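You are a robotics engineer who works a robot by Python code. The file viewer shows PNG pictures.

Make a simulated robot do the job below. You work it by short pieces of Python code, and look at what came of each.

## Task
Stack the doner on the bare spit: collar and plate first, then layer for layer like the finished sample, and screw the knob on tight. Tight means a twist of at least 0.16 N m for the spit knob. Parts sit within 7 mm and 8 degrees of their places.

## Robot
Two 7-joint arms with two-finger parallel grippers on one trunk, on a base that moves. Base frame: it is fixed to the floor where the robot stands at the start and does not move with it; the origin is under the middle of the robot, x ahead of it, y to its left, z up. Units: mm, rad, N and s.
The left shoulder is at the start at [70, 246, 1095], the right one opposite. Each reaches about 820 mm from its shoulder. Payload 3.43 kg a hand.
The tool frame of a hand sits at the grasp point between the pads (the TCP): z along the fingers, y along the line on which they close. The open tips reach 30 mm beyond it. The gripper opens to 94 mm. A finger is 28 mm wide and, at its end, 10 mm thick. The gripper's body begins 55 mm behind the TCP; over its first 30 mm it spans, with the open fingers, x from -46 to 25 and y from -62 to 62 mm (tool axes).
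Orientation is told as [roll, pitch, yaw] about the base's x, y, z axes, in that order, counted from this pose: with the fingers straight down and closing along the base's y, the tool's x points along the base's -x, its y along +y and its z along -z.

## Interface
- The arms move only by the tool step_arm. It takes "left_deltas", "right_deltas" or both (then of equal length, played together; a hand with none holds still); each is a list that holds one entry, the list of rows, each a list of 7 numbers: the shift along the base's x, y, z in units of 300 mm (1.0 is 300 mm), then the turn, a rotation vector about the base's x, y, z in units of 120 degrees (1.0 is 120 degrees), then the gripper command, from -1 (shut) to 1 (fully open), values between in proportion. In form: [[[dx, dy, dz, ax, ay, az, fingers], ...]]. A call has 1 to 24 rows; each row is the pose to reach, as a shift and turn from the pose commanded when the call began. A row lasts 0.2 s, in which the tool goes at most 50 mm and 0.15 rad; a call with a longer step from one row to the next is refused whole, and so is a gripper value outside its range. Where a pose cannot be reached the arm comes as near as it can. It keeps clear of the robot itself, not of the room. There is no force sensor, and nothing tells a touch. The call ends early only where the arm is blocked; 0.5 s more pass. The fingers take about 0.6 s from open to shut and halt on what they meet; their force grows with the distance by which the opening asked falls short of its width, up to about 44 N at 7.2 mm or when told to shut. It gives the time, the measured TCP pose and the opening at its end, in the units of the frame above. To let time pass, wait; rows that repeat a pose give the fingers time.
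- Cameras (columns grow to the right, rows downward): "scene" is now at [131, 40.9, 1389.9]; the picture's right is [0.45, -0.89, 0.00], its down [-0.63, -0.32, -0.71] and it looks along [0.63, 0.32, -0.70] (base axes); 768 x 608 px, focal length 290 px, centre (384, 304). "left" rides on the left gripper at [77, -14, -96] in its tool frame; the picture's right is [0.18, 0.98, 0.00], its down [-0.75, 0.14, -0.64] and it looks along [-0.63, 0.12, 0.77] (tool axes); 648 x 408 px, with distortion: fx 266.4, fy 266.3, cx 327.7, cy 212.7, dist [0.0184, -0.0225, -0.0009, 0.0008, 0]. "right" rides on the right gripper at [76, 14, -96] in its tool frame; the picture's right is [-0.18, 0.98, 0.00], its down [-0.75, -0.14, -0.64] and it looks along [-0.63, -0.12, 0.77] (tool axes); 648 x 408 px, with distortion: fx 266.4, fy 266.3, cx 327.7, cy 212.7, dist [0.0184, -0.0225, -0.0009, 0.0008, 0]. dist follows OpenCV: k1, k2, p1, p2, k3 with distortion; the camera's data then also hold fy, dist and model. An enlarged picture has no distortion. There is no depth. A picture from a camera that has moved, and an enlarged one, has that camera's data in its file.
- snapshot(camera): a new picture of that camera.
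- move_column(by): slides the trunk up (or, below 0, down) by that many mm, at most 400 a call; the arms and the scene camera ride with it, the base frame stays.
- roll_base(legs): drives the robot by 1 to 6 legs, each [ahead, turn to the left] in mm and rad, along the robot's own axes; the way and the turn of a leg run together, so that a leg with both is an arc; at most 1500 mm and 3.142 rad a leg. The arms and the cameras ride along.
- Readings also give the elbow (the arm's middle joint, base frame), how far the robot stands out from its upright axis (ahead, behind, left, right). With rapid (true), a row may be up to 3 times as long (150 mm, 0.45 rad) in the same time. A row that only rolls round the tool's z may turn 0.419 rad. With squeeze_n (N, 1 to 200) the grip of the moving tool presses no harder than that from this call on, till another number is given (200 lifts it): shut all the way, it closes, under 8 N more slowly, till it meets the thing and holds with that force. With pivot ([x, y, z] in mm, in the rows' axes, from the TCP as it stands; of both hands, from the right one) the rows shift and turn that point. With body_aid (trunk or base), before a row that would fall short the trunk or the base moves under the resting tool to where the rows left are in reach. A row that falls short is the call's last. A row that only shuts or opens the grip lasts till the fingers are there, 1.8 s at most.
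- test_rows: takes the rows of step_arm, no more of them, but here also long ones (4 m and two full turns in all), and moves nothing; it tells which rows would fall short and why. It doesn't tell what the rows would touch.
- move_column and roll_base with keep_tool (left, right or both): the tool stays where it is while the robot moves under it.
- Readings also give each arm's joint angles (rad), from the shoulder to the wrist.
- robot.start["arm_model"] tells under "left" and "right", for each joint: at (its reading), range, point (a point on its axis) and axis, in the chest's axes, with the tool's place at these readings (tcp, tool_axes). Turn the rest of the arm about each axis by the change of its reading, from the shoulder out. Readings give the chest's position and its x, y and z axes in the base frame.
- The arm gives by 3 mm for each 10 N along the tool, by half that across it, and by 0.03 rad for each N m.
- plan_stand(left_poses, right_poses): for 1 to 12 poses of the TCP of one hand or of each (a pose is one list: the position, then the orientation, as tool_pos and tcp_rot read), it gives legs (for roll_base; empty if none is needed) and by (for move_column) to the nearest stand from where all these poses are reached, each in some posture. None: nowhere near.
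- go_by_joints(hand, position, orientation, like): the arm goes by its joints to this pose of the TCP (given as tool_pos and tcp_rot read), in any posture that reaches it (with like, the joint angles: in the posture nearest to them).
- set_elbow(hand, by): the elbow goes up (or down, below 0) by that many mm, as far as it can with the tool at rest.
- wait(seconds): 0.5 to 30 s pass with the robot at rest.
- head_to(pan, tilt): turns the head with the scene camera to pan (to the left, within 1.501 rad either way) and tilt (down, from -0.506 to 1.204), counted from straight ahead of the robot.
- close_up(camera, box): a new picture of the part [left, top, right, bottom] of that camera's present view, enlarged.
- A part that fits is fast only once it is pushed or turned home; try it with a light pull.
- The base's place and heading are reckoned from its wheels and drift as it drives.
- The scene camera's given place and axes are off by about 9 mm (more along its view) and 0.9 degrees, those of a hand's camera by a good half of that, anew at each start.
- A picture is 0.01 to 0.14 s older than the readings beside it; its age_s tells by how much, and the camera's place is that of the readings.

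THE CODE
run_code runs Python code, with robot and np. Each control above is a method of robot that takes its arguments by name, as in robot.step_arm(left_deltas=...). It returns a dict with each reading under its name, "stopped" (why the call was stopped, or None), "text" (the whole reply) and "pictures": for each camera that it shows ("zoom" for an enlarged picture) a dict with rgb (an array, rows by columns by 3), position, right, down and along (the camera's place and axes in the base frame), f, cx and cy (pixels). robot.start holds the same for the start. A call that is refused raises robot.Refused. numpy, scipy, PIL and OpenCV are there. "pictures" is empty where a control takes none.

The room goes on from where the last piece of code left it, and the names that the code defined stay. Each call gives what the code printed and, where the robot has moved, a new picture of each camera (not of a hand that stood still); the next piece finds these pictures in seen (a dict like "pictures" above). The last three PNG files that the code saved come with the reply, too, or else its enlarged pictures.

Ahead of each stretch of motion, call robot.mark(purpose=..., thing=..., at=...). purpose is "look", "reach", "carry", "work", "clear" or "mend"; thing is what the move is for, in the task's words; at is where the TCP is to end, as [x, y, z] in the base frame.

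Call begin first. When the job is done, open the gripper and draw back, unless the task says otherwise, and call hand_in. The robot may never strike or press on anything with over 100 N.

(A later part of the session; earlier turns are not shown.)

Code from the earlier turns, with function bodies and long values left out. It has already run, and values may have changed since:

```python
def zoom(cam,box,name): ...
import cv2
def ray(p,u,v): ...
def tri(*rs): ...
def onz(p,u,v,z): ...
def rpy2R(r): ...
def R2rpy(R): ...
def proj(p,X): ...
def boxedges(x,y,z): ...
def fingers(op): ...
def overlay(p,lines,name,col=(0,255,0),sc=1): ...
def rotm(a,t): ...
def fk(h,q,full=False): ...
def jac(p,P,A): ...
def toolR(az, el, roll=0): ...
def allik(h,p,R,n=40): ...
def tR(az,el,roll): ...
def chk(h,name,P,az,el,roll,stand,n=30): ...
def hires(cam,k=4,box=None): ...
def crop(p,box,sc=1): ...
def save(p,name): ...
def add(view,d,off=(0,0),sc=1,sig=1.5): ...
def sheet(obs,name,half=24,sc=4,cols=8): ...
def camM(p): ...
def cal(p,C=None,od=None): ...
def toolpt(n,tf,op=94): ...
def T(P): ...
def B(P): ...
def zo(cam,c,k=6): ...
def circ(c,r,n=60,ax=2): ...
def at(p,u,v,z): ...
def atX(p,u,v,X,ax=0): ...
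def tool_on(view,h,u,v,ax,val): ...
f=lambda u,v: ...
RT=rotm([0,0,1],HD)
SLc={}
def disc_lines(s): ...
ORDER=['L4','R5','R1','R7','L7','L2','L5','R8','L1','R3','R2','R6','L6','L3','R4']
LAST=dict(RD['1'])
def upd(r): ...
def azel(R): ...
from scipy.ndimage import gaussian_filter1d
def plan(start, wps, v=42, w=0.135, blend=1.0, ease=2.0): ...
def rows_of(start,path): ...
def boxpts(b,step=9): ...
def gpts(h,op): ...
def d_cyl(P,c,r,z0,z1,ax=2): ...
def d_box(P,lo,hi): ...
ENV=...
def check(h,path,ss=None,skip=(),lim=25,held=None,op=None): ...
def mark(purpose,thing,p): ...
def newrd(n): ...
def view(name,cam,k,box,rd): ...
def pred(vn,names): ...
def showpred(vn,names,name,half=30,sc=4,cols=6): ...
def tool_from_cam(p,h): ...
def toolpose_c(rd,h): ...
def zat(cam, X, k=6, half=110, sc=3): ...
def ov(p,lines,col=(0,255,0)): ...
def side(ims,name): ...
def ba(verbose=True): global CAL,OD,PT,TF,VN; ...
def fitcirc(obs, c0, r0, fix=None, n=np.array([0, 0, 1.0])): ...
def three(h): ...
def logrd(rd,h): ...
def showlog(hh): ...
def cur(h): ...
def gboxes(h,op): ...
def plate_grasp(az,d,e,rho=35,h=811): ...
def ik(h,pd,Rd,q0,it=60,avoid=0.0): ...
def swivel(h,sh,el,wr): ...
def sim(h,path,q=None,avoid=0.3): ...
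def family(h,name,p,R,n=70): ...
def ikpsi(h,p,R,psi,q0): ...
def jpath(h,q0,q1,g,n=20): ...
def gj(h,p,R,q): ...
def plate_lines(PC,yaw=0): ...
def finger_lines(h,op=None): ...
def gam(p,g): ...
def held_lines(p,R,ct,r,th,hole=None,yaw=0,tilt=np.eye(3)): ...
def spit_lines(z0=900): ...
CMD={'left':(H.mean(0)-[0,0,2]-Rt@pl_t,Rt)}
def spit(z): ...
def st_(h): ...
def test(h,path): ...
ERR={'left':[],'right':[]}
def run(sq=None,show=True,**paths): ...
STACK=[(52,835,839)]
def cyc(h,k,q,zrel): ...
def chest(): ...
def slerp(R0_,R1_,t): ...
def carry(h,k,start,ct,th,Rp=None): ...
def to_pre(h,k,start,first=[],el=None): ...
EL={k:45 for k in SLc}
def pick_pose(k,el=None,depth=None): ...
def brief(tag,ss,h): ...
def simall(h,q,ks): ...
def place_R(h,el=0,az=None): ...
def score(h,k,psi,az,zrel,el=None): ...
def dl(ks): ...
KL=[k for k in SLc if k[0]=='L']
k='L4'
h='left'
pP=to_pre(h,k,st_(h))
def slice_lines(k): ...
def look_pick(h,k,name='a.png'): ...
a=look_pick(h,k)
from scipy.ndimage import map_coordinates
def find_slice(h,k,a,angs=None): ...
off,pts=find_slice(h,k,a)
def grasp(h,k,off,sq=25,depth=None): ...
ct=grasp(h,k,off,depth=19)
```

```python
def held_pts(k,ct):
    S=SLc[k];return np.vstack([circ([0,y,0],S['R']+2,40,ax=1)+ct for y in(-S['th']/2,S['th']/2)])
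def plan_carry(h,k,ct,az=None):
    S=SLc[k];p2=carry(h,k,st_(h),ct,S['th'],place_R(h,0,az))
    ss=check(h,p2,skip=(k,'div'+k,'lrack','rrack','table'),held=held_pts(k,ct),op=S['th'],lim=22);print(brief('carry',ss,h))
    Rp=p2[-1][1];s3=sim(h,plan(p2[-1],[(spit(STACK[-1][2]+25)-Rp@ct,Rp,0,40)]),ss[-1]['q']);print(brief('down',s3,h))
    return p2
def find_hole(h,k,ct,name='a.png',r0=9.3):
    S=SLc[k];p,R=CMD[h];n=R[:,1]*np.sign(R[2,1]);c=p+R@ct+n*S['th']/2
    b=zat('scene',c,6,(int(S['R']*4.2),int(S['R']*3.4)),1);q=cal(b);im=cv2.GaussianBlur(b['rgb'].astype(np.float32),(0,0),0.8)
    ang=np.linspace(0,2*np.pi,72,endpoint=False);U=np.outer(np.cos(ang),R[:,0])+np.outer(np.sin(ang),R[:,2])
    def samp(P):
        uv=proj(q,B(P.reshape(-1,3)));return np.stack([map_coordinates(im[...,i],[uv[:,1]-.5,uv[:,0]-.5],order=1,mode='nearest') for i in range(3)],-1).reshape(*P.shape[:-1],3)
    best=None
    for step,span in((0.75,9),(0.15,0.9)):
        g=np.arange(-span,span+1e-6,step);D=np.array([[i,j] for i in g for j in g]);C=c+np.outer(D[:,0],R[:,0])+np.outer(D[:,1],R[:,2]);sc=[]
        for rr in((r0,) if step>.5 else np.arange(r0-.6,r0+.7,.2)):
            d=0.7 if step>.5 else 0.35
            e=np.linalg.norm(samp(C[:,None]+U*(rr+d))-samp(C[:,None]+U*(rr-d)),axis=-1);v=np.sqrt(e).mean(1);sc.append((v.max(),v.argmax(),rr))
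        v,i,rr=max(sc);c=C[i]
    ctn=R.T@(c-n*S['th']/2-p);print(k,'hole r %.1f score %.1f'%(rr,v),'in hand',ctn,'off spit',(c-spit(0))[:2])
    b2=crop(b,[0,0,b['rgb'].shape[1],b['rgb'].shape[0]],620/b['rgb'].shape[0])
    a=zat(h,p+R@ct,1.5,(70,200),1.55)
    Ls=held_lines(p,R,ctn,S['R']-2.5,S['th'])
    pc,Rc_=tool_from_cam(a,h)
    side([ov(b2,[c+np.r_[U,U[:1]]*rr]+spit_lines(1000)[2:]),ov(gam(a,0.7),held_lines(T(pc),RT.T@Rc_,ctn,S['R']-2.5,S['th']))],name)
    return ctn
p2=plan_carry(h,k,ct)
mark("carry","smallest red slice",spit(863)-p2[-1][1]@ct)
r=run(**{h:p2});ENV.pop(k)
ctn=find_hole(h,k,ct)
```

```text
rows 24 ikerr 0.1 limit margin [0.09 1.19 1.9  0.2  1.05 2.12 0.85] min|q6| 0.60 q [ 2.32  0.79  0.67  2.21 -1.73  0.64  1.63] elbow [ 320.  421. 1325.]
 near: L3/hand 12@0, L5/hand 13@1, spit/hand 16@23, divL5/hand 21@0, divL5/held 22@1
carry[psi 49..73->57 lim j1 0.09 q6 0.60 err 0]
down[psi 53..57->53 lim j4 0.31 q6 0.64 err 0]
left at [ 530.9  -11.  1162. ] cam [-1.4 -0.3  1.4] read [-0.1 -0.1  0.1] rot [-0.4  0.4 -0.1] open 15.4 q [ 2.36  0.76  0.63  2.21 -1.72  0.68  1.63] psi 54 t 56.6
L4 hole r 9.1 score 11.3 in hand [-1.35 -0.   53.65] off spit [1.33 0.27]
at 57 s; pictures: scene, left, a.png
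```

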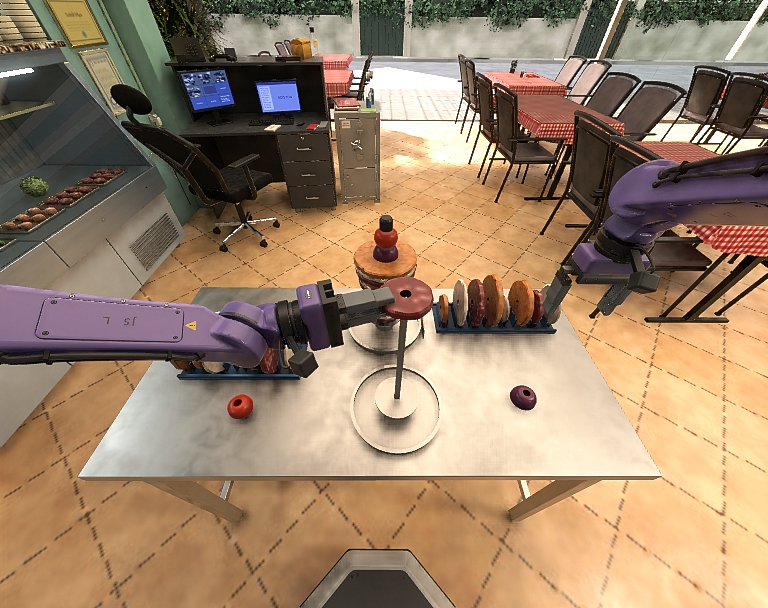

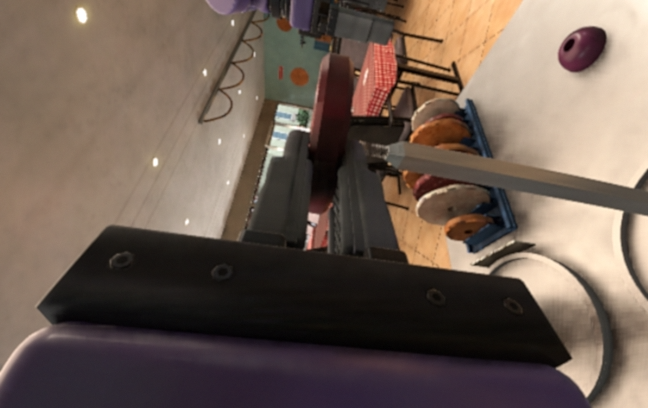

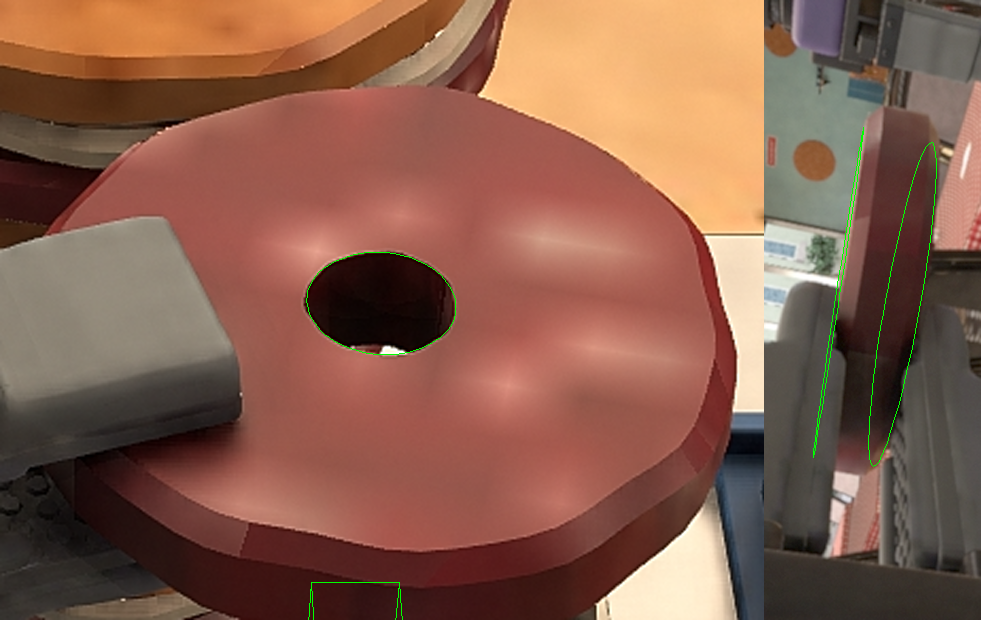

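```python
def plan_down(h,k,ct,gap=1.8):
    S=SLc[k];s=st_(h);Rp=s[1];rb,_,zb=STACK[-1]
    thick=ct[2]-3<rb+3 or (len(STACK)==2 and ct[2]-3<55 and STACK[-1][2]-STACK[-1][1]<6)
    z=zb+gap+(15.5 if thick else 10.3)+S['th']/2
    z0=(s[0]+Rp@ct)[2];P=lambda zz:spit(zz)-Rp@ct
    d=np.linalg.norm((P(z0)-s[0])[:2])
    wp=[(P(z0-5),Rp,0,max(5,min(8,d*2))),(P(max(1098,z+14)),Rp,0,18)]
    if z+14<1098: wp.append((P(z+14),Rp,0,36))
    wp.append((P(z),Rp,0,12))
    return plan(s,wp,blend=0.8),z
p3,z=plan_down(h,k,ctn);ss=check(h,p3,op=16,lim=15);print(z)
r=run(**{h:p3})
a=zat(h,spit(850),2,(150,200),2);b=zat('scene',spit(855),6,(170,160),2.5)
side([ov(gam(a,0.7),[]),ov(b,[])],'a.png')
```

```text
rows 14 ikerr 0.1 limit margin [0.61 0.88 1.92 0.3  0.84 1.74 1.38] min|q6| 0.68 q [ 1.46  0.48  0.64  1.64 -2.02  1.13  1.19] elbow [ 405.  346. 1140.]
 near: stack/hand 2@13, hub/hand 11@13, tray/hand 15@13
862.3
left at [529.5 -11.2 862.3] cam [-0.4 -2.1  1.8] read [-0.  -2.6  0.8] rot [-0.5  0.5  0.1] open 15.4 q [ 1.46  0.48  0.65  1.65 -2.02  1.12  1.2 ] psi 52 t 59.7
at 60 s; pictures: scene, left, a.png
```

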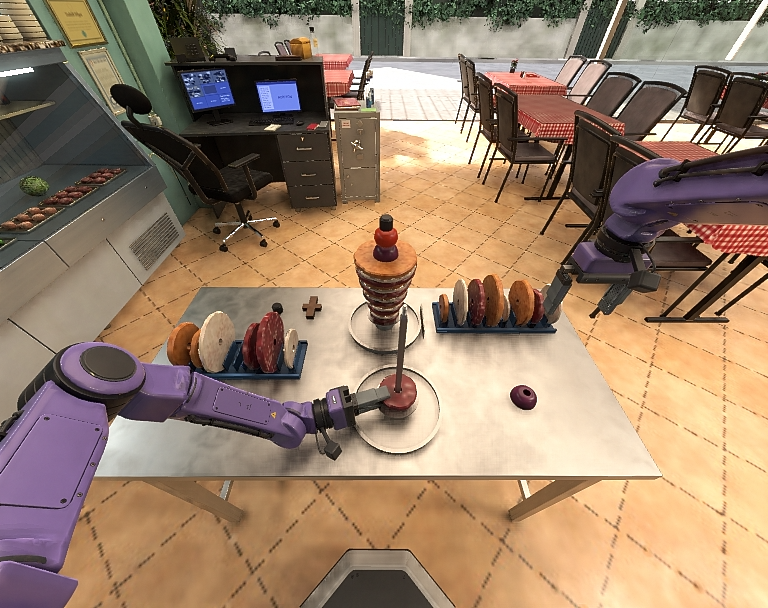

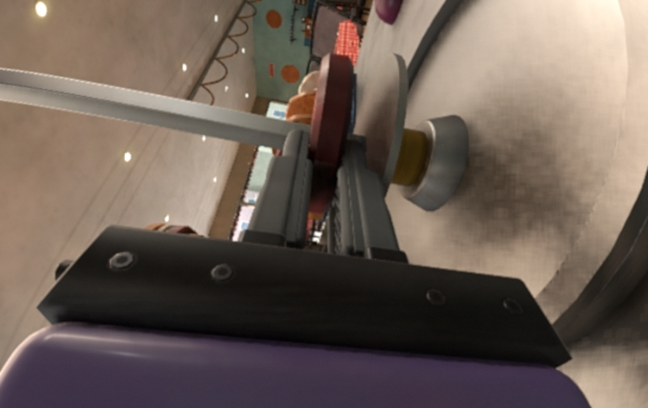

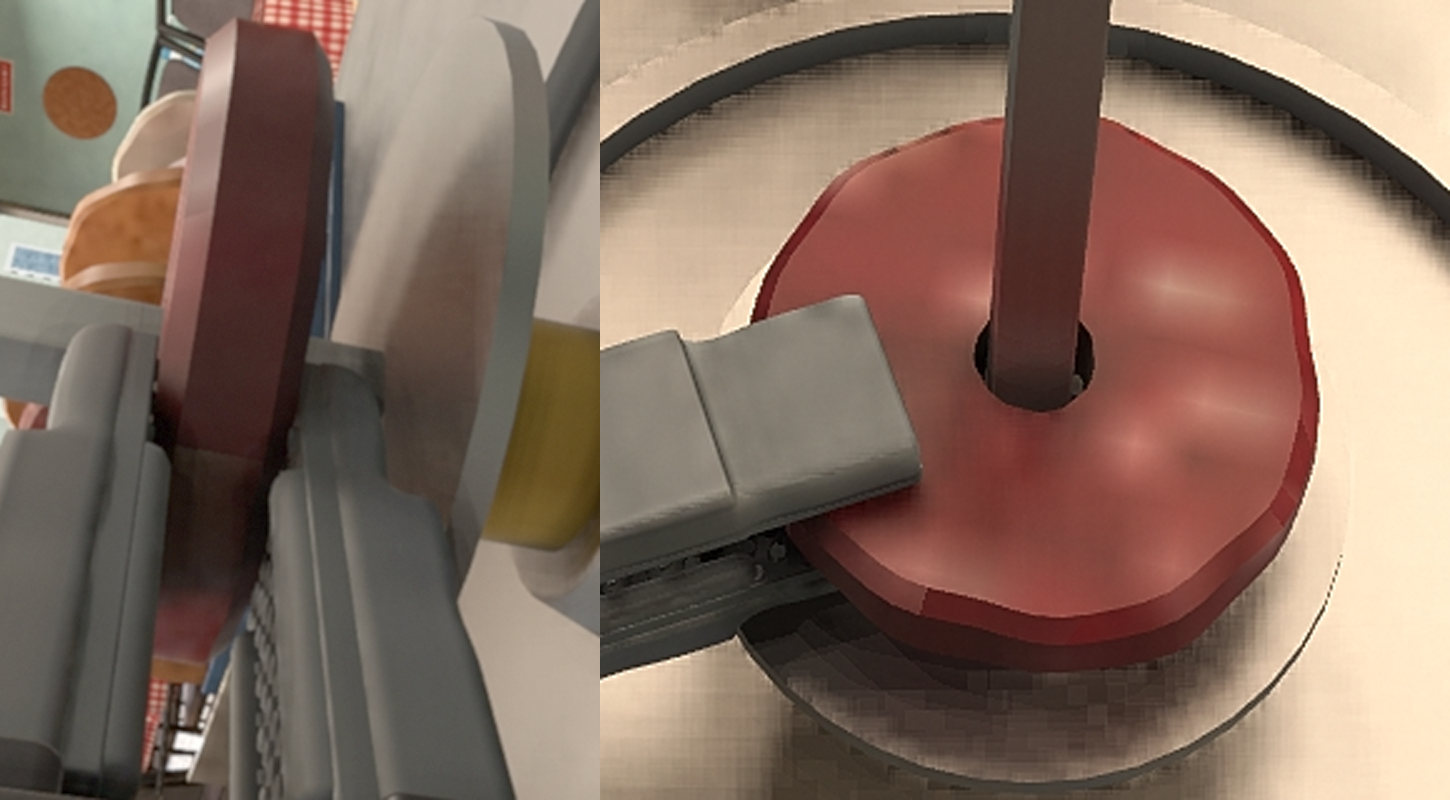

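```python
def plan_release(h,k,ct):
    S=SLc[k];s=st_(h);Rp=s[1];op=S['th']+7;dp=S['R']-(ct[2]-29.5)
    p0=s[0]+[0,0,3.5];return [(p0,Rp,op),(p0,Rp,op)],(p0,Rp,op),[(p0-Rp[:,2]*(dp+14),Rp,op,16)]
def plan_next(h,k,ct,nxt,via=None):
    rel,s0,first=plan_release(h,k,ct);Rp=s0[1];R=pick_pose(nxt)[1]
    via=via if via is not None else [(first[0][0]-Rp[:,2]*25+[18,0,45 if s0[0][2]<930 else 10],slerp(Rp,R,0.12),SLc[nxt]['th']+13)]
    pP=rel+to_pre(h,nxt,s0,first+via);ss=check(h,pP,lim=15);print(brief('reach',ss,h));return pP,ss
def eval_cycle(h,k,q,az=None,zrel=900):
    g,R,ct,dp=pick_pose(k);S=SLc[k];op=S['th']+11
    p1=plan((g-R[:,2]*(dp+18),R,op),[(g,R,op,20)]);s1=sim(h,p1,q)
    p2=carry(h,k,(g,R,0),ct,S['th'],place_R(h,0,az));s2=sim(h,p2,s1[-1]['q']);Rp=p2[-1][1]
    s3=sim(h,plan(p2[-1],[(spit(zrel)-Rp@ct,Rp,0,45)]),s2[-1]['q']);print('  ',k,az,len(p2),brief('in',s1,h),brief('carry',s2,h),brief('down',s3,h));return p1,s1
pP,ss=plan_next('left','L4',ctn,'L7')
for az in (66,72,80): p1,s1=eval_cycle('left','L7',ss[-1]['q'],az)
check('left',p1,s1,lim=15)
h2='right';g,R,ct,dp=pick_pose('R5');pj=g-R[:,2]*(dp+18+45)+[0,0,35]
for psi in (45,52):
    qj,e=ikpsi(h2,pj,R,psi,np.array([2.0,0.8,0.4,1.6,0,0.5,1.9]));print(psi,qj,e)
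    pJ,sJ=jpath(h2,np.array(LAST['right_joint angles']),qj,94);check(h2,pJ,sJ,lim=60);print(min(x[0][2] for x in pJ),pj)
    s0=sim(h2,plan((pj,R,24),[(g-R[:,2]*(dp+18),R,24)]),qj)
    for az in (70,76): p1,s1=eval_cycle(h2,'R5',s0[-1]['q'],az,875)
check(h2,p1,s1,lim=15);
```

```text
rows 26 ikerr 0.0 limit margin [1.14 0.89 1.72 0.24 0.8  1.62 1.51] min|q6| 1.09 q [ 1.75  1.01  0.84  2.12 -0.02  1.09  1.49] elbow [ 320.  462. 1203.]
 near: stack/hand 2@0, L6/hand 10@25, hub/hand 11@0
reach[psi 50..73->70 lim j4 0.24 q6 1.09 err 0]
   L7 66 24 in[psi 68..70->68 lim j4 0.40 q6 1.01 err 0] carry[psi 68..80->77 lim j4 0.10 q6 0.25 err 0] down[psi 71..77->71 lim j4 0.20 q6 0.32 err 0]
   L7 72 24 in[psi 68..70->68 lim j4 0.40 q6 1.01 err 0] carry[psi 68..81->79 lim j4 0.12 q6 0.28 err 0] down[psi 76..80->76 lim j4 0.29 q6 0.28 err 0]
   L7 80 25 in[psi 68..70->68 lim j4 0.40 q6 1.01 err 0] carry[psi 68..82->73 lim j4 0.15 q6 0.33 err 0] down[psi 73..75->73 lim j5 0.28 q6 0.51 err 0]
 rows 5 ikerr 0.0 limit margin [1.22 1.32 1.69 0.4  2.84 1.78 1.46] min|q6| 1.01 q [ 1.67  0.92  0.87  1.97 -0.01  1.01  1.54] elbow [ 340.  446. 1193.]
 near: L7/hand 5@2, L6/hand 11@0
45 [ 2.05  0.85  0.4   1.62 -0.15  0.44  2.14] 1.5650453491508956e-14
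 rows 20 ikerr 0.0 limit margin [0.29 0.57 2.16 0.9  2.58 1.58 0.86] min|q6| 0.01 q [ 2.05  0.85  0.4   1.62 -0.15  0.44  2.14] elbow [ 328. -474. 1261.]
 near: R4/hand 25@19, R6/hand 37@18, R3/hand 45@18
937.3589989315118 [ 729.09 -399.8   937.4 ]
   R5 70 23 in[psi 46..46->46 lim j7 0.66 q6 0.27 err 0] carry[psi 44..76->71 lim j4 0.27 q6 0.27 err 0] down[psi 59..71->59 lim j4 0.27 q6 0.52 err 0]
   R5 76 24 in[psi 46..46->46 lim j7 0.66 q6 0.27 err 0] carry[psi 44..75->70 lim j5 0.20 q6 0.27 err 0] down[psi 59..70->59 lim j5 0.26 q6 0.67 err 0]
52 [ 1.99  0.93  0.53  1.62 -0.04  0.44  1.92] 2.1684931042196956e-13
 rows 20 ikerr 0.0 limit margin [0.29 0.57 2.03 0.9  2.58 1.58 1.08] min|q6| 0.01 q [ 1.99  0.93  0.53  1.62 -0.04  0.44  1.92] elbow [ 317. -488. 1243.]
 near: R4/hand 25@19, R6/hand 36@18, R3/hand 45@18
937.3589989315487 [ 729.09 -399.8   937.4 ]
   R5 70 23 in[psi 52..52->52 lim j7 0.86 q6 0.26 err 0] carry[psi 49..80->77 lim j5 0.23 q6 0.26 err 0] down[psi 65..77->65 lim j4 0.27 q6 0.45 err 0]
   R5 76 24 in[psi 52..52->52 lim j7 0.86 q6 0.26 err 0] carry[psi 49..79->75 lim j5 0.06 q6 0.26 err 0] down[psi 62..74->62 lim j5 0.15 q6 0.62 err 0]
 rows 5 ikerr 0.0 limit margin [1.31 1.11 1.74 1.04 2.69 2.5  0.86] min|q6| 0.26 q [ 1.52  0.7   0.83  1.07 -0.17  0.26  2.15] elbow [ 372. -435. 1161.]
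 near: R5/hand 6@2, R4/hand 9@4, R6/hand 11@1, divR4/hand 13@4
at 60 s; pictures: none, as the robot has not moved
```

```python
def release(h,k,ct,thing):
    rel,s0,first=plan_release(h,k,ct);p=rel+plan(s0,first,blend=0.6)
    mark("clear",thing,p[-1][0]);run(**{h:p});S=SLc[k];STACK.append((S['R'],STACK[-1][2],STACK[-1][2]+S['th']))
def plan_reach(h,nxt,via=None):
    s=st_(h);Rp=s[1];R=pick_pose(nxt)[1]
    via=via if via is not None else [(s[0]-Rp[:,2]*25+[18,0,45 if s[0][2]<930 else 10],slerp(Rp,R,0.14),SLc[nxt]['th']+13)]
    pP=to_pre(h,nxt,s,via);ss=check(h,pP,lim=15);print(brief('reach',ss,h));return pP,ss
release('left','L4',ctn,"smallest red slice")
pP,ss=plan_reach('left','L7')
mark("reach","second white slice",pick_pose('L7')[0]);run(left=pP)
h='right';k='R5';g,R,ct,dp=pick_pose(k)
qj,e=ikpsi(h,pj,R,45,np.array([2.0,0.8,0.4,1.6,0,0.5,1.9]))
mark("reach","smallest white slice",g)
gj(h,pj,R,qj);CMD[h]=(pj,R)
pP=plan(st_(h),[(pj+[8,0,-12],R,24,12),(g-R[:,2]*(dp+18),R,24,22)]);check(h,pP,lim=15)
run(right=pP)
a=look_pick(h,k);off,pts=find_slice(h,k,a)
b=zat('scene',spit(855),6,(120,110),2.5)
side([ov(gam(a,0.75),pts+finger_lines(h)).resize((550,550)),ov(b,[circ(spit(STACK[-1][2]),9.2)])],'a.png')
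```

```text
left at [519.4  20.  865.8] cam [0.4 1.1 1.6] read [-0.5  2.   0.5] rot [-0.4  0.5  0.1] open 23.6 q [ 1.5   0.56  0.59  1.71 -2.09  1.17  1.2 ] psi 49 t 61.3
 rows 22 ikerr 0.0 limit margin [1.13 0.97 1.72 0.24 0.79 1.61 1.51] min|q6| 1.09 q [ 1.75  1.01  0.84  2.12 -0.02  1.09  1.49] elbow [ 320.  462. 1204.]
 near: L6/hand 10@21, stack/hand 11@0
reach[psi 49..72->70 lim j4 0.24 q6 1.09 err 0]
left at [608.3 215.3 903.6] cam [0.4 0.1 1.1] read [1.3 0.1 0.3] rot [-0.2  0.   0.4] open 23.6 q [ 1.73  1.01  0.85  2.11 -0.03  1.08  1.49] psi 71 t 66.5
right at [ 729.18 -400.37  937.41] [-0.25 32.11  0.03] q [2.021, 0.869, 0.447, 1.606, -0.129, 0.44, 2.094] stopped None t 69.0
 rows 7 ikerr 0.0 limit margin [0.95 1.17 1.91 0.91 2.61 2.42 0.78] min|q6| 0.37 q [ 1.7   0.77  0.65  1.3  -0.25  0.37  2.23] elbow [ 359. -453. 1200.]
 near: R4/hand 10@5, R6/hand 11@6
right at [ 767.3 -399.8  878.6] cam [ 0.8  0.2 -0.7] read [ 0.7  2.  -0.3] rot [ 0.1  0.1 -0.1] open 24.6 q [ 1.69  0.77  0.66  1.3  -0.24  0.37  2.21] psi 48 t 71.0
R5 n 10 width 9.9 centres [-0.88 -0.88 -0.88 -0.88 -1.   -1.   -0.88 -1.   -1.   -1.25] Y -400.7 off tool -1.1
at 71 s; pictures: scene, right, left, a.png
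```

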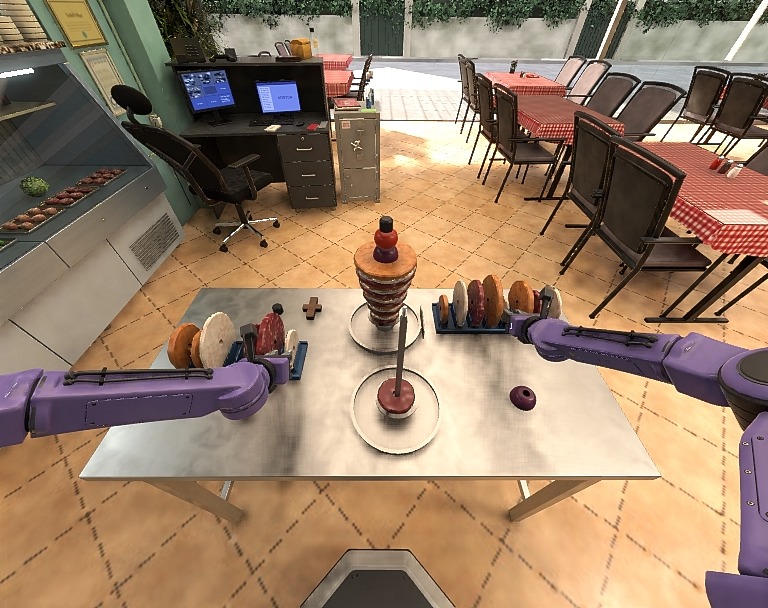

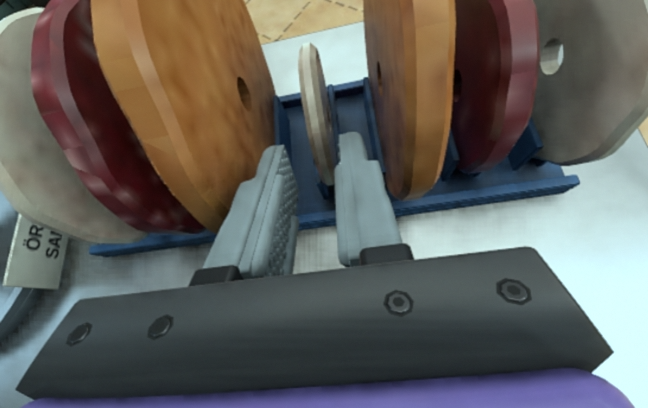

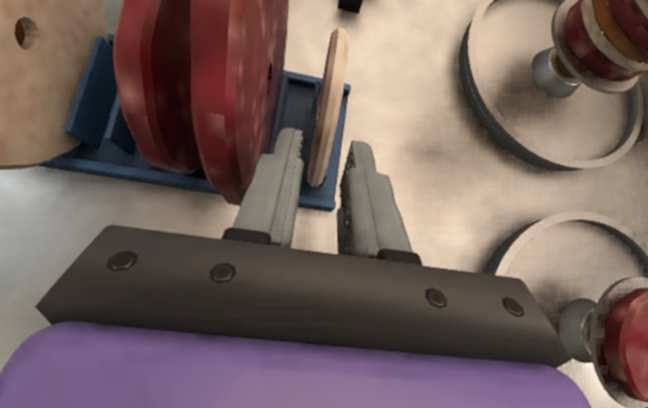

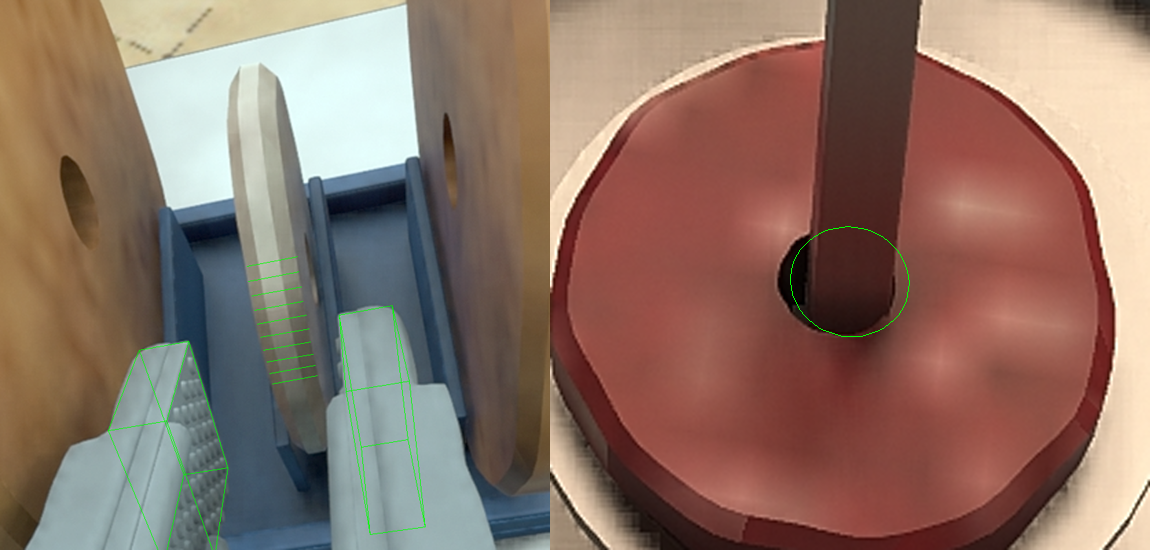

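```python
for j in SLc:
    if SLc[j]['col']=='w': SLc[j]['th']=10
NAME=dict(zip(ORDER,['%s %s slice'%(n,c) for n in('smallest','second','third','fourth','largest') for c in('red','white','orange')]))
def pick_carry(h,k,off,az=None,depth=None,sq=25):
    ct=grasp(h,k,off,sq=sq,depth=depth);op=LAST[h+'_opening']
    if not(-3.5<op-SLc[k]['th']<2.5): print('unexpected opening',op);return None
    p2=plan_carry(h,k,ct,az)
    mark("carry",NAME[k],spit(STACK[-1][2]+20)-p2[-1][1]@ct)
    run(**{h:p2});ENV.pop(k)
    return find_hole(h,k,ct)
ctn=pick_carry('right','R5',off,az=74,depth=19)
```

```text
rows 4 ikerr 0.0 limit margin [1.29 1.08 1.8  1.03 2.6  2.5  0.71] min|q6| 0.26 q [ 1.54  0.68  0.77  1.06 -0.26  0.26  2.29] elbow [ 375. -430. 1167.]
 near: R5/hand 6@2
right at [ 798.6 -400.9  859. ] cam [0.5 0.5 1. ] read [-0.6  1.  -0.2] rot [ 0.1  0.1 -0.1] open 9.0 q [ 1.54  0.68  0.77  1.07 -0.25  0.26  2.28] psi 48 t 73.0
 rows 24 ikerr 0.1 limit margin [0.66 1.08 1.8  0.34 0.2  2.24 0.52] min|q6| 0.26 q [ 2.24  1.17  0.73  2.18 -2.6   0.59  2.32] elbow [ 253. -522. 1259.]
 near: R4/hand 12@0, spit/hand 16@23, R6/hand 16@2, R4/held 20@6, divR4/hand 21@0
carry[psi 46..77->73 lim j5 0.20 q6 0.26 err 0]
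down[psi 61..72->61 lim j5 0.27 q6 0.60 err 0]
right at [ 532.7 -113.3 1159. ] cam [ 0.6  1.6 -0.6] read [ 1.5  0.7 -0.2] rot [ 0.   0.1 -0.2] open 9.0 q [ 2.35  1.11  0.6   2.18 -2.48  0.64  2.2 ] psi 68 t 78.1
R5 hole r 9.1 score 11.4 in hand [-1.2   0.   52.45] off spit [ 0.86 -1.34]
at 78 s; pictures: scene, right, a.png
```

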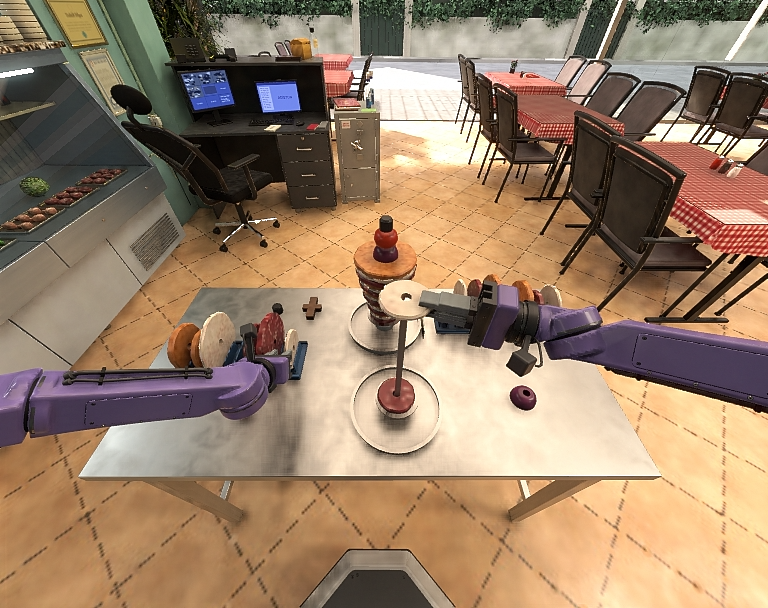

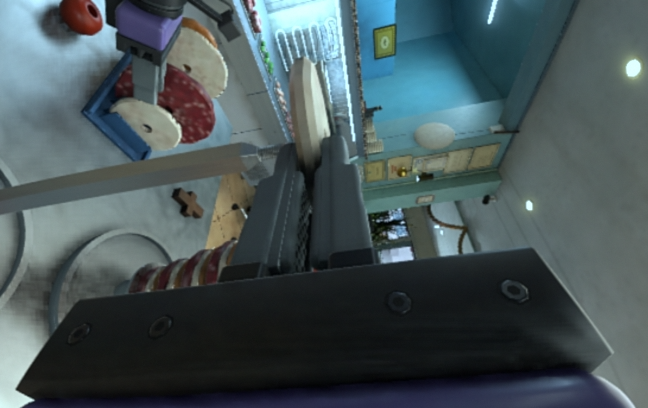

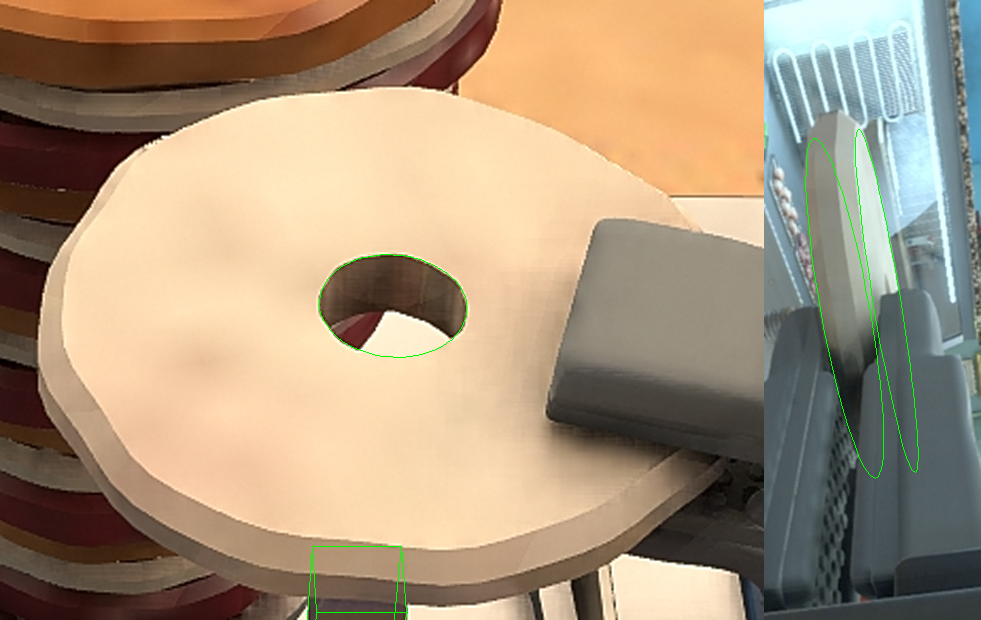

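```python
def put(h,k,ct,gap=1.8):
    S=SLc[k];p3,z=plan_down(h,k,ct,gap);check(h,p3,op=S['th'],lim=10)
    e=p3[-1];Rp=e[1];op=S['th']+7;dp=S['R']-(ct[2]-29.5);p0=e[0]+[0,0,3.5]
    run(**{h:p3},show=False);e1,e2,er=ERR[h][-1]
    if np.abs(e1+e2).max()>8 or abs(LAST[h+'_opening']-S['th'])>3: print('not as expected; holding',e1,e2,er,LAST[h+'_opening']);return False
    p=[(p0,Rp,op),(p0,Rp,op)]+plan((p0,Rp,op),[(p0-Rp[:,2]*(dp+14),Rp,op,16)],blend=0.6)
    mark("clear",NAME[k],p[-1][0]);run(**{h:p});STACK.append((S['R'],STACK[-1][2],STACK[-1][2]+S['th']));return True
def show_stack(h,name='s.png'):
    z=STACK[-1][2];R_=STACK[-1][0]
    b=zat('scene',spit(z),6,(int(R_*3.2),int(R_*3.0)),1);b=crop(b,[0,0,b['rgb'].shape[1],b['rgb'].shape[0]],440/b['rgb'].shape[0])
    a=zat(h,spit(z-10),1.5,(150,200),1.1)
    side([ov(b,[circ(spit(z),9.2)]),ov(gam(a,0.7),[circ(spit(z),R_-2.5)])],name)
ok=put('right','R5',ctn);show_stack('right')
pP,ss=plan_reach('right','R1')
for az in (66,72): p1,s1=eval_cycle('right','R1',ss[-1]['q'],az,885)
check('right',p1,s1,lim=15);
```

```text
rows 14 ikerr 0.0 limit margin [0.62 1.19 1.79 0.34 0.38 1.79 0.8 ] min|q6| 0.65 q [ 1.4   0.79  0.78  1.64 -2.47  1.07  1.49] elbow [ 350. -455. 1135.]
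 near: stack/hand 2@13
right at [ 522.4 -144.7  873.6] cam [-0.2  0.5 -0.1] read [-1.  -0.8 -1.2] rot [ 0.1  0.1 -0.3] open 17.1 q [ 1.44  0.86  0.72  1.66 -2.54  1.13  1.49] psi 53 t 82.8
 rows 22 ikerr 0.0 limit margin [1.29 0.94 1.58 0.62 0.33 1.73 1.36] min|q6| 0.72 q [1.58 0.54 0.99 1.35 0.42 0.72 1.39] elbow [ 400. -391. 1183.]
 near: R2/hand 11@21, stack/hand 15@0
reach[psi 53..69->64 lim j5 0.33 q6 0.72 err 0]
   R1 66 24 in[psi 63..64->63 lim j2 0.83 q6 0.61 err 0] carry[psi 63..83->80 lim j4 0.21 q6 0.26 err 0] down[psi 70..80->70 lim j4 0.22 q6 0.32 err 0]
   R1 72 24 in[psi 63..64->63 lim j2 0.83 q6 0.61 err 0] carry[psi 63..82->78 lim j5 0.11 q6 0.31 err 0] down[psi 67..78->67 lim j5 0.20 q6 0.49 err 0]
 rows 5 ikerr 0.0 limit margin [1.39 0.83 1.56 1.08 2.36 2.15 1.61] min|q6| 0.61 q [1.5  0.43 1.   1.12 0.51 0.61 1.36] elbow [ 410. -362. 1160.]
 near: R1/hand 5@2, R2/hand 12@0
at 83 s; pictures: scene, right, s.png
```

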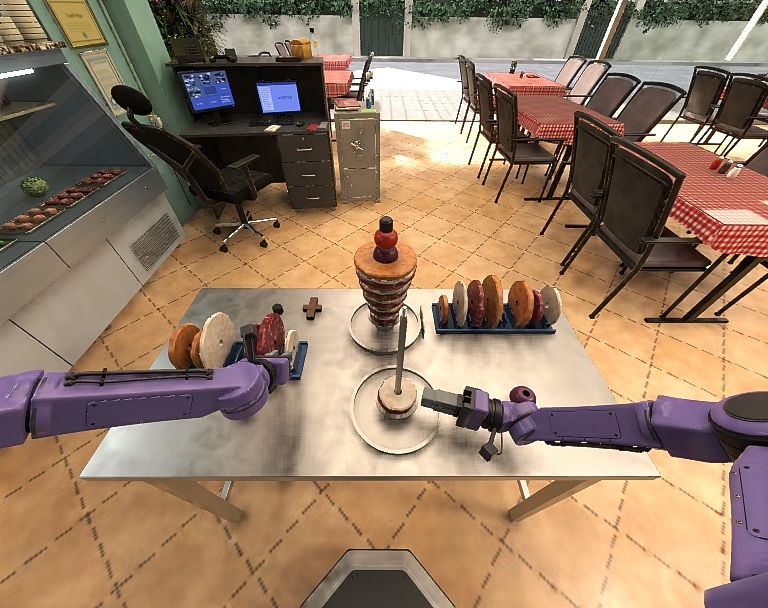

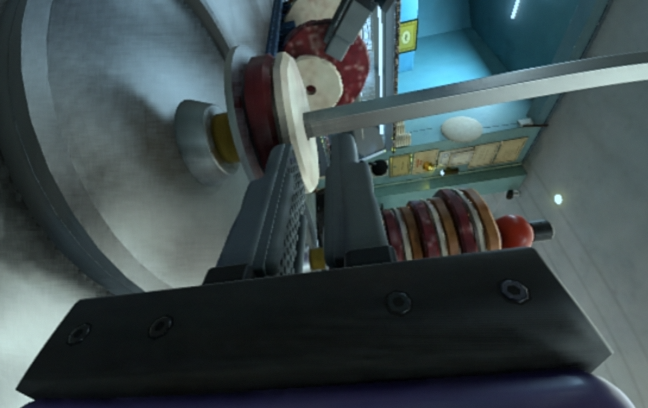

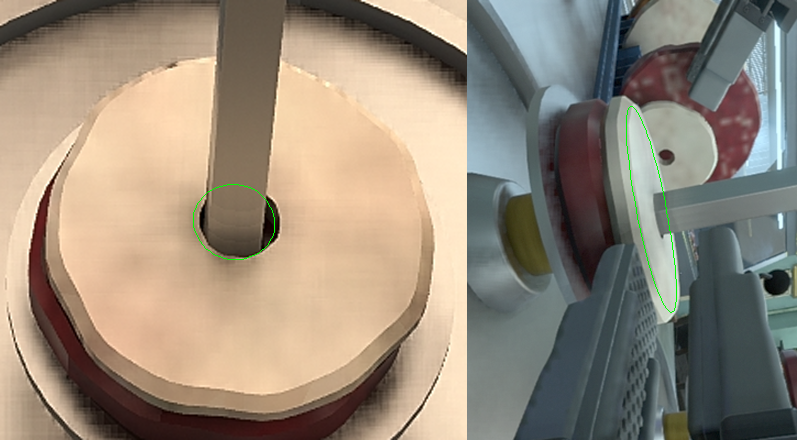

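```python
def reach(h,k,pP):
    mark("reach",NAME[k],pick_pose(k)[0]);run(**{h:pP});return aim(h,k)
def aim(h,k):
    s=SLc[k];g,R,ct,dp=pick_pose(k)
    a=zat(h,s['c']-R[:,2]*s['R']*0.7+R[:,0]*s['R']*0.2,2,(200,200),2);off,pts=find_slice(h,k,a)
    side([ov(gam(a,0.75),pts+finger_lines(h)).resize((440,440))],'p.png');return off
off=reach('right','R1',pP)
```

```text
right at [ 774.7 -216.2  888.8] cam [-0.2 -1.6 -0.6] read [ 0.2 -0.3  0. ] rot [-0.2  0.  -0.3] open 28.2 q [1.59 0.53 0.99 1.35 0.42 0.73 1.4 ] psi 64 t 87.7
R1 n 10 width 16.2 centres [-0.88 -0.88 -1.   -1.   -0.88 -0.88 -0.88 -0.88 -0.88 -0.88] Y -217.1 off tool 0.7
at 88 s; pictures: scene, right, p.png
```

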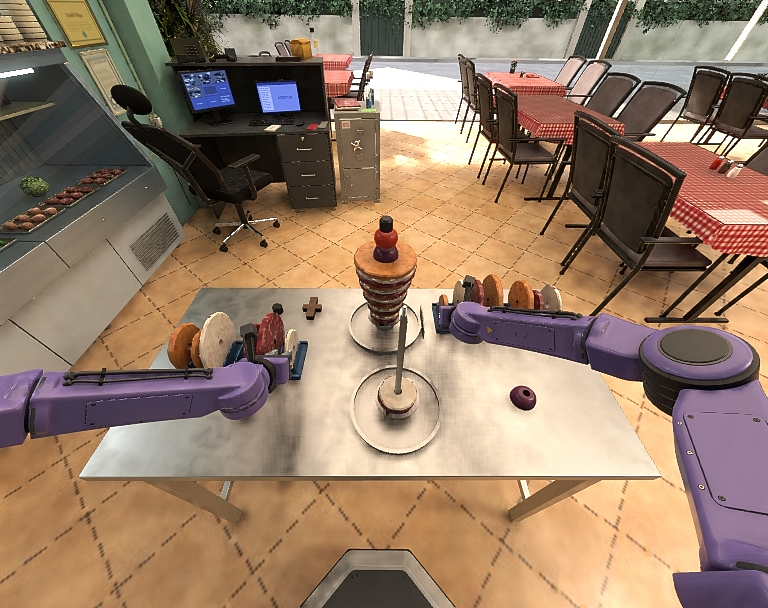

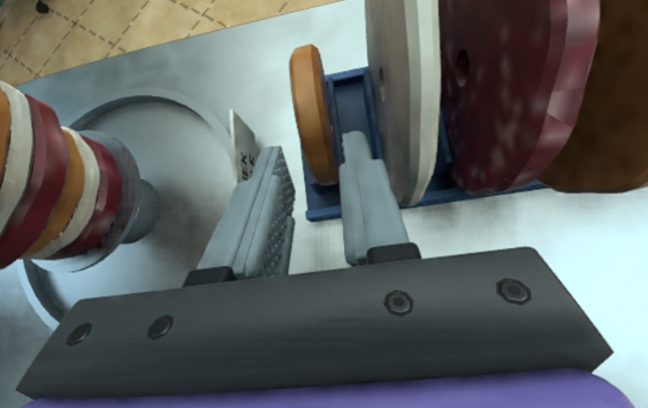

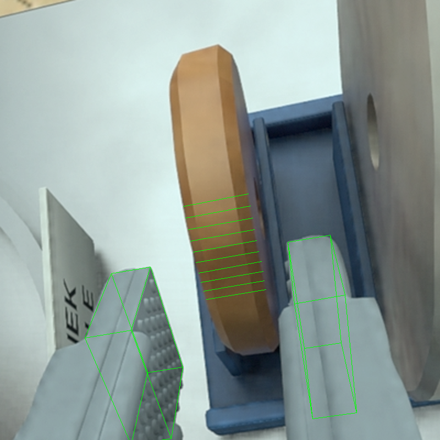

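```python
_check=check
import io,contextlib
def check(h,path,ss=None,skip=(),lim=25,held=None,op=None,quiet=True):
    global NEAR
    ss=sim(h,path) if ss is None else ss;best={}
    for i,((p,R,g),s) in enumerate(zip(path,ss)):
        G=gpts(h,g if op is None else op)@R.T+p
        a6=s['a6']*np.sign(s['a6']@R[:,2])
        arm=np.r_[np.linspace(s['wr'],s['el'],10),np.linspace(s['el'],s['sh'],8),[s['wr']+42*a6]];rad=np.r_[np.linspace(52,62,10),[62]*8,38]
        for n,f in ENV.items():
            if n in skip: continue
            c=[('hand',f(G).min()),('arm',(f(arm)-rad).min())]
            if held is not None: c.append(('held',f(held@R.T+p).min()))
            for part,d in c:
                if d<best.get((n,part),(lim,0))[0]: best[(n,part)]=(d,i)
    NEAR=best
    print(' rows',len(path),'near:',', '.join('%s/%s %.0f@%d'%(k[0],k[1],v[0],v[1]) for k,v in sorted(best.items(),key=lambda x:x[1][0])))
    return ss
def pick_carry(h,k,off,az=None,depth=None,sq=25):
    global CT
    ct=CT=grasp(h,k,off,sq=sq,depth=depth);op=LAST[h+'_opening']
    if not(-3.5<op-SLc[k]['th']<2.5): print('unexpected opening',op);return None
    p2=plan_carry(h,k,ct,az)
    if min([v[0] for v in NEAR.values()]+[99])<6 or max(s['e'] for s in sim(h,p2))>1: print('carry too tight, not run');return None
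    mark("carry",NAME[k],spit(STACK[-1][2]+20)-p2[-1][1]@ct)
    run(**{h:p2});ENV.pop(k)
    return find_hole(h,k,ct)
ctn=pick_carry('right','R1',off,az=71,depth=19)
```

```text
rows 4 near: R1/hand 5@2
right at [ 803.  -215.5  865. ] cam [ 0.4 -1.6  0.6] read [ 0.3 -1.9  1. ] rot [-0.1  0.1 -0.2] open 15.4 q [1.5  0.43 1.   1.12 0.51 0.62 1.36] psi 63 t 89.5
 rows 24 near: spit/hand 16@23, R2/hand 18@2
carry[psi 63..82->78 lim j5 0.13 q6 0.30 err 0]
down[psi 68..78->68 lim j5 0.22 q6 0.46 err 0]
right at [ 530.  -112.4 1162. ] cam [ 1.6 -0.3  0.8] read [ 0.9 -0.5 -1.6] rot [ 0.1 -0.1 -0. ] open 15.3 q [ 2.22  1.21  0.77  2.22 -2.54  0.5   2.31] psi 75 t 94.9
R1 hole r 9.1 score 12.4 in hand [-1.2   0.   53.05] off spit [ 0.99 -0.82]
at 95 s; pictures: scene, right, a.png
```

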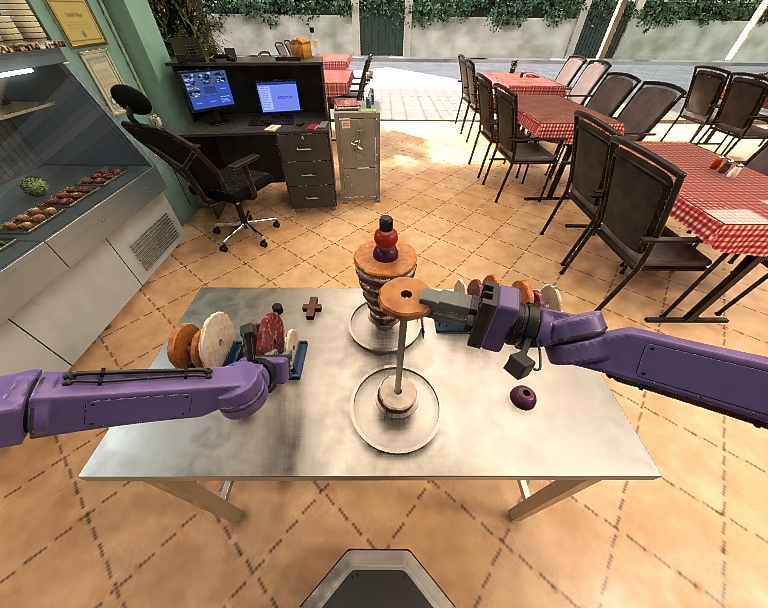

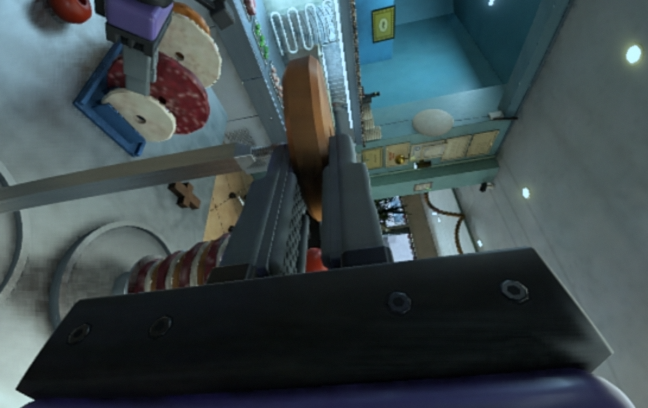

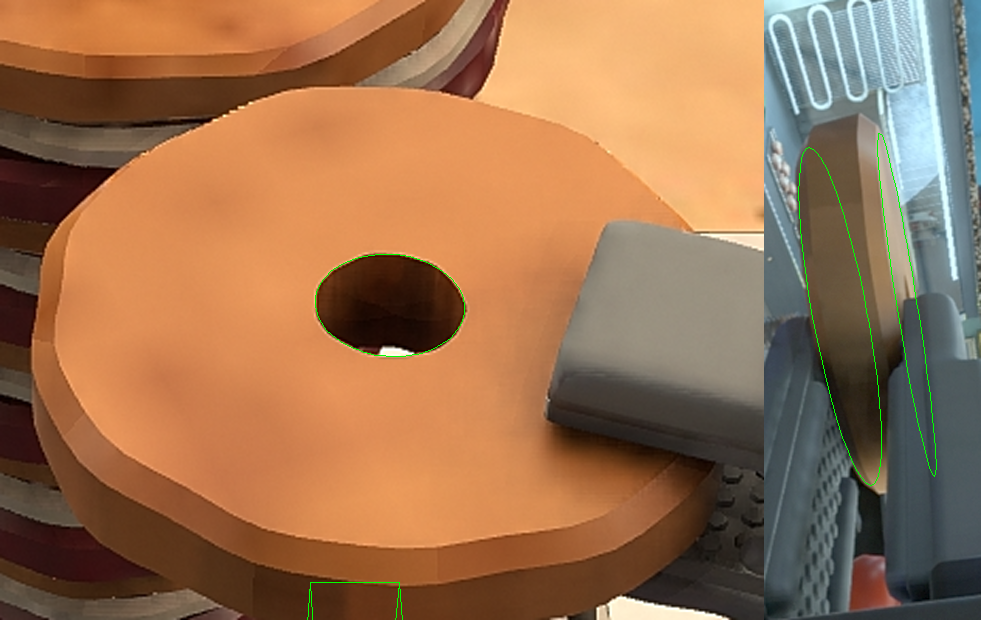

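```python
ok=put('right','R1',ctn);show_stack('right')
def options(h,k,els,azs=(70,),psis=(),zrel=None):
    zrel=zrel or STACK[-1][2]+20;e0=EL[k]
    for el in els:
        EL[k]=el;print('el',el)
        pP,ss=plan_reach(h,k)
        for az in azs: p1,s1=eval_cycle(h,k,ss[-1]['q'],az,zrel)
        check(h,p1,s1,lim=12)
        g,R,ct,dp=pick_pose(k)
        for psi in psis:
            q,e=ikpsi(h,g-R[:,2]*(dp+18),R,psi,np.array([1.7,0.9,0.7,1.4,0.3,0.4,1.6]));print('  psi',psi,q,round(e,3))
            if e<1e-3: eval_cycle(h,k,q,azs[0],zrel)
    EL[k]=e0
options('right','R7',(22,40,50),psis=(60,75))
```

```text
rows 14 near: stack/hand 2@13
right at [ 518.1 -143.2  886.6] cam [ 1.4 -0.4 -0.8] read [ 0.8 -0.8  0. ] rot [ 0.1 -0.  -0. ] open 23.4 q [ 1.38  0.96  0.84  1.75 -2.54  1.01  1.52] psi 60 t 99.4
el 22
 rows 20 near: R6/hand 13@18, stack/hand 15@0
reach[psi 57..63->57 lim j7 0.24 q6 0.37 err 0]
   R7 70 23 in[psi 58..70->70 lim j7 0.02 q6 0.20 err 0] carry[psi 69..86->81 lim j5 0.04 q6 0.18 err 0] down[psi 69..80->69 lim j5 0.15 q6 0.44 err 0]
 rows 5 near: R7/hand 5@2, R6/hand 9@2, R8/hand 12@3
  psi 60 [ 1.39  1.01  1.04  1.18 -1.07  0.34  2.72] 0.0
   R7 70 23 in[psi 60..70->70 lim j7 0.02 q6 0.20 err 0] carry[psi 69..86->81 lim j5 0.04 q6 0.18 err 0] down[psi 69..80->69 lim j5 0.15 q6 0.44 err 0]
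  psi 75 [ 1.1   1.06  1.51  1.18 -0.93  0.22  2.41] 0.0
   R7 70 23 in[psi 75..92->92 lim j7 0.34 q6 0.03 err 0] carry[psi 71..88->80 lim j5 0.02 q6 0.05 err 0] down[psi 69..80->69 lim j5 0.16 q6 0.44 err 0]
el 40
 rows 22 near: R6/hand 13@20, stack/hand 15@0
reach[psi 38..68->39 lim j5 0.33 q6 -0.04 err 0]
   R7 70 24 in[psi 37..39->37 lim j4 0.81 q6 -0.14 err 0] carry[psi 35..85->80 lim j5 0.03 q6 -0.14 err 0] down[psi 69..80->69 lim j5 0.16 q6 0.44 err 0]
 rows 5 near: R7/hand 5@2, R6/hand 9@2, R8/hand 12@3
  psi 60 [1.61 0.95 0.94 1.12 1.53 0.21 0.29] 0.0
   R7 70 24 in[psi 60..66->66 lim j4 0.81 q6 0.21 err 0] carry[psi 62..88->80 lim j5 0.02 q6 0.09 err 0] down[psi 69..80->69 lim j5 0.16 q6 0.44 err 0]
  psi 75 [1.36 1.01 1.36 1.12 1.3  0.36 0.21] 0.0
   R7 70 24 in[psi 75..77->77 lim j4 0.81 q6 0.34 err 0] carry[psi 76..89->80 lim j5 0.02 q6 0.09 err 0] down[psi 69..80->69 lim j5 0.16 q6 0.44 err 0]
el 50
 rows 22 near: R6/hand 13@20, stack/hand 15@0
reach[psi 8..70->8 lim j5 0.33 q6 -0.37 err 0]
   R7 70 25 in[psi 3..8->3 lim j4 0.59 q6 -0.49 err 0] carry[psi 3..86->80 lim j5 0.04 q6 -0.49 err 0] down[psi 68..80->68 lim j5 0.18 q6 0.45 err 0]
 rows 5 near: R7/hand 5@2, R6/hand 9@2, R8/hand 12@3
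  psi 60 [ 1.62  0.84  0.96  0.95  1.83  0.52 -0.13] 0.0
   R7 70 25 in[psi 60..62->62 lim j4 0.59 q6 0.52 err 0] carry[psi 61..98->98 lim j3 0.02 q6 -0.43 err 0] down[psi 98..108->108 lim j4 0.27 q6 -0.69 err 0]
  psi 75 [ 1.45  0.89  1.33  0.95  1.51  0.64 -0.11] 0.0
   R7 70 25 in[psi 75..77->77 lim j4 0.59 q6 0.63 err 0] carry[psi 76..98->98 lim j3 0.02 q6 -0.43 err 0] down[psi 98..108->108 lim j4 0.27 q6 -0.69 err 0]
at 99 s; pictures: scene, right, s.png
```

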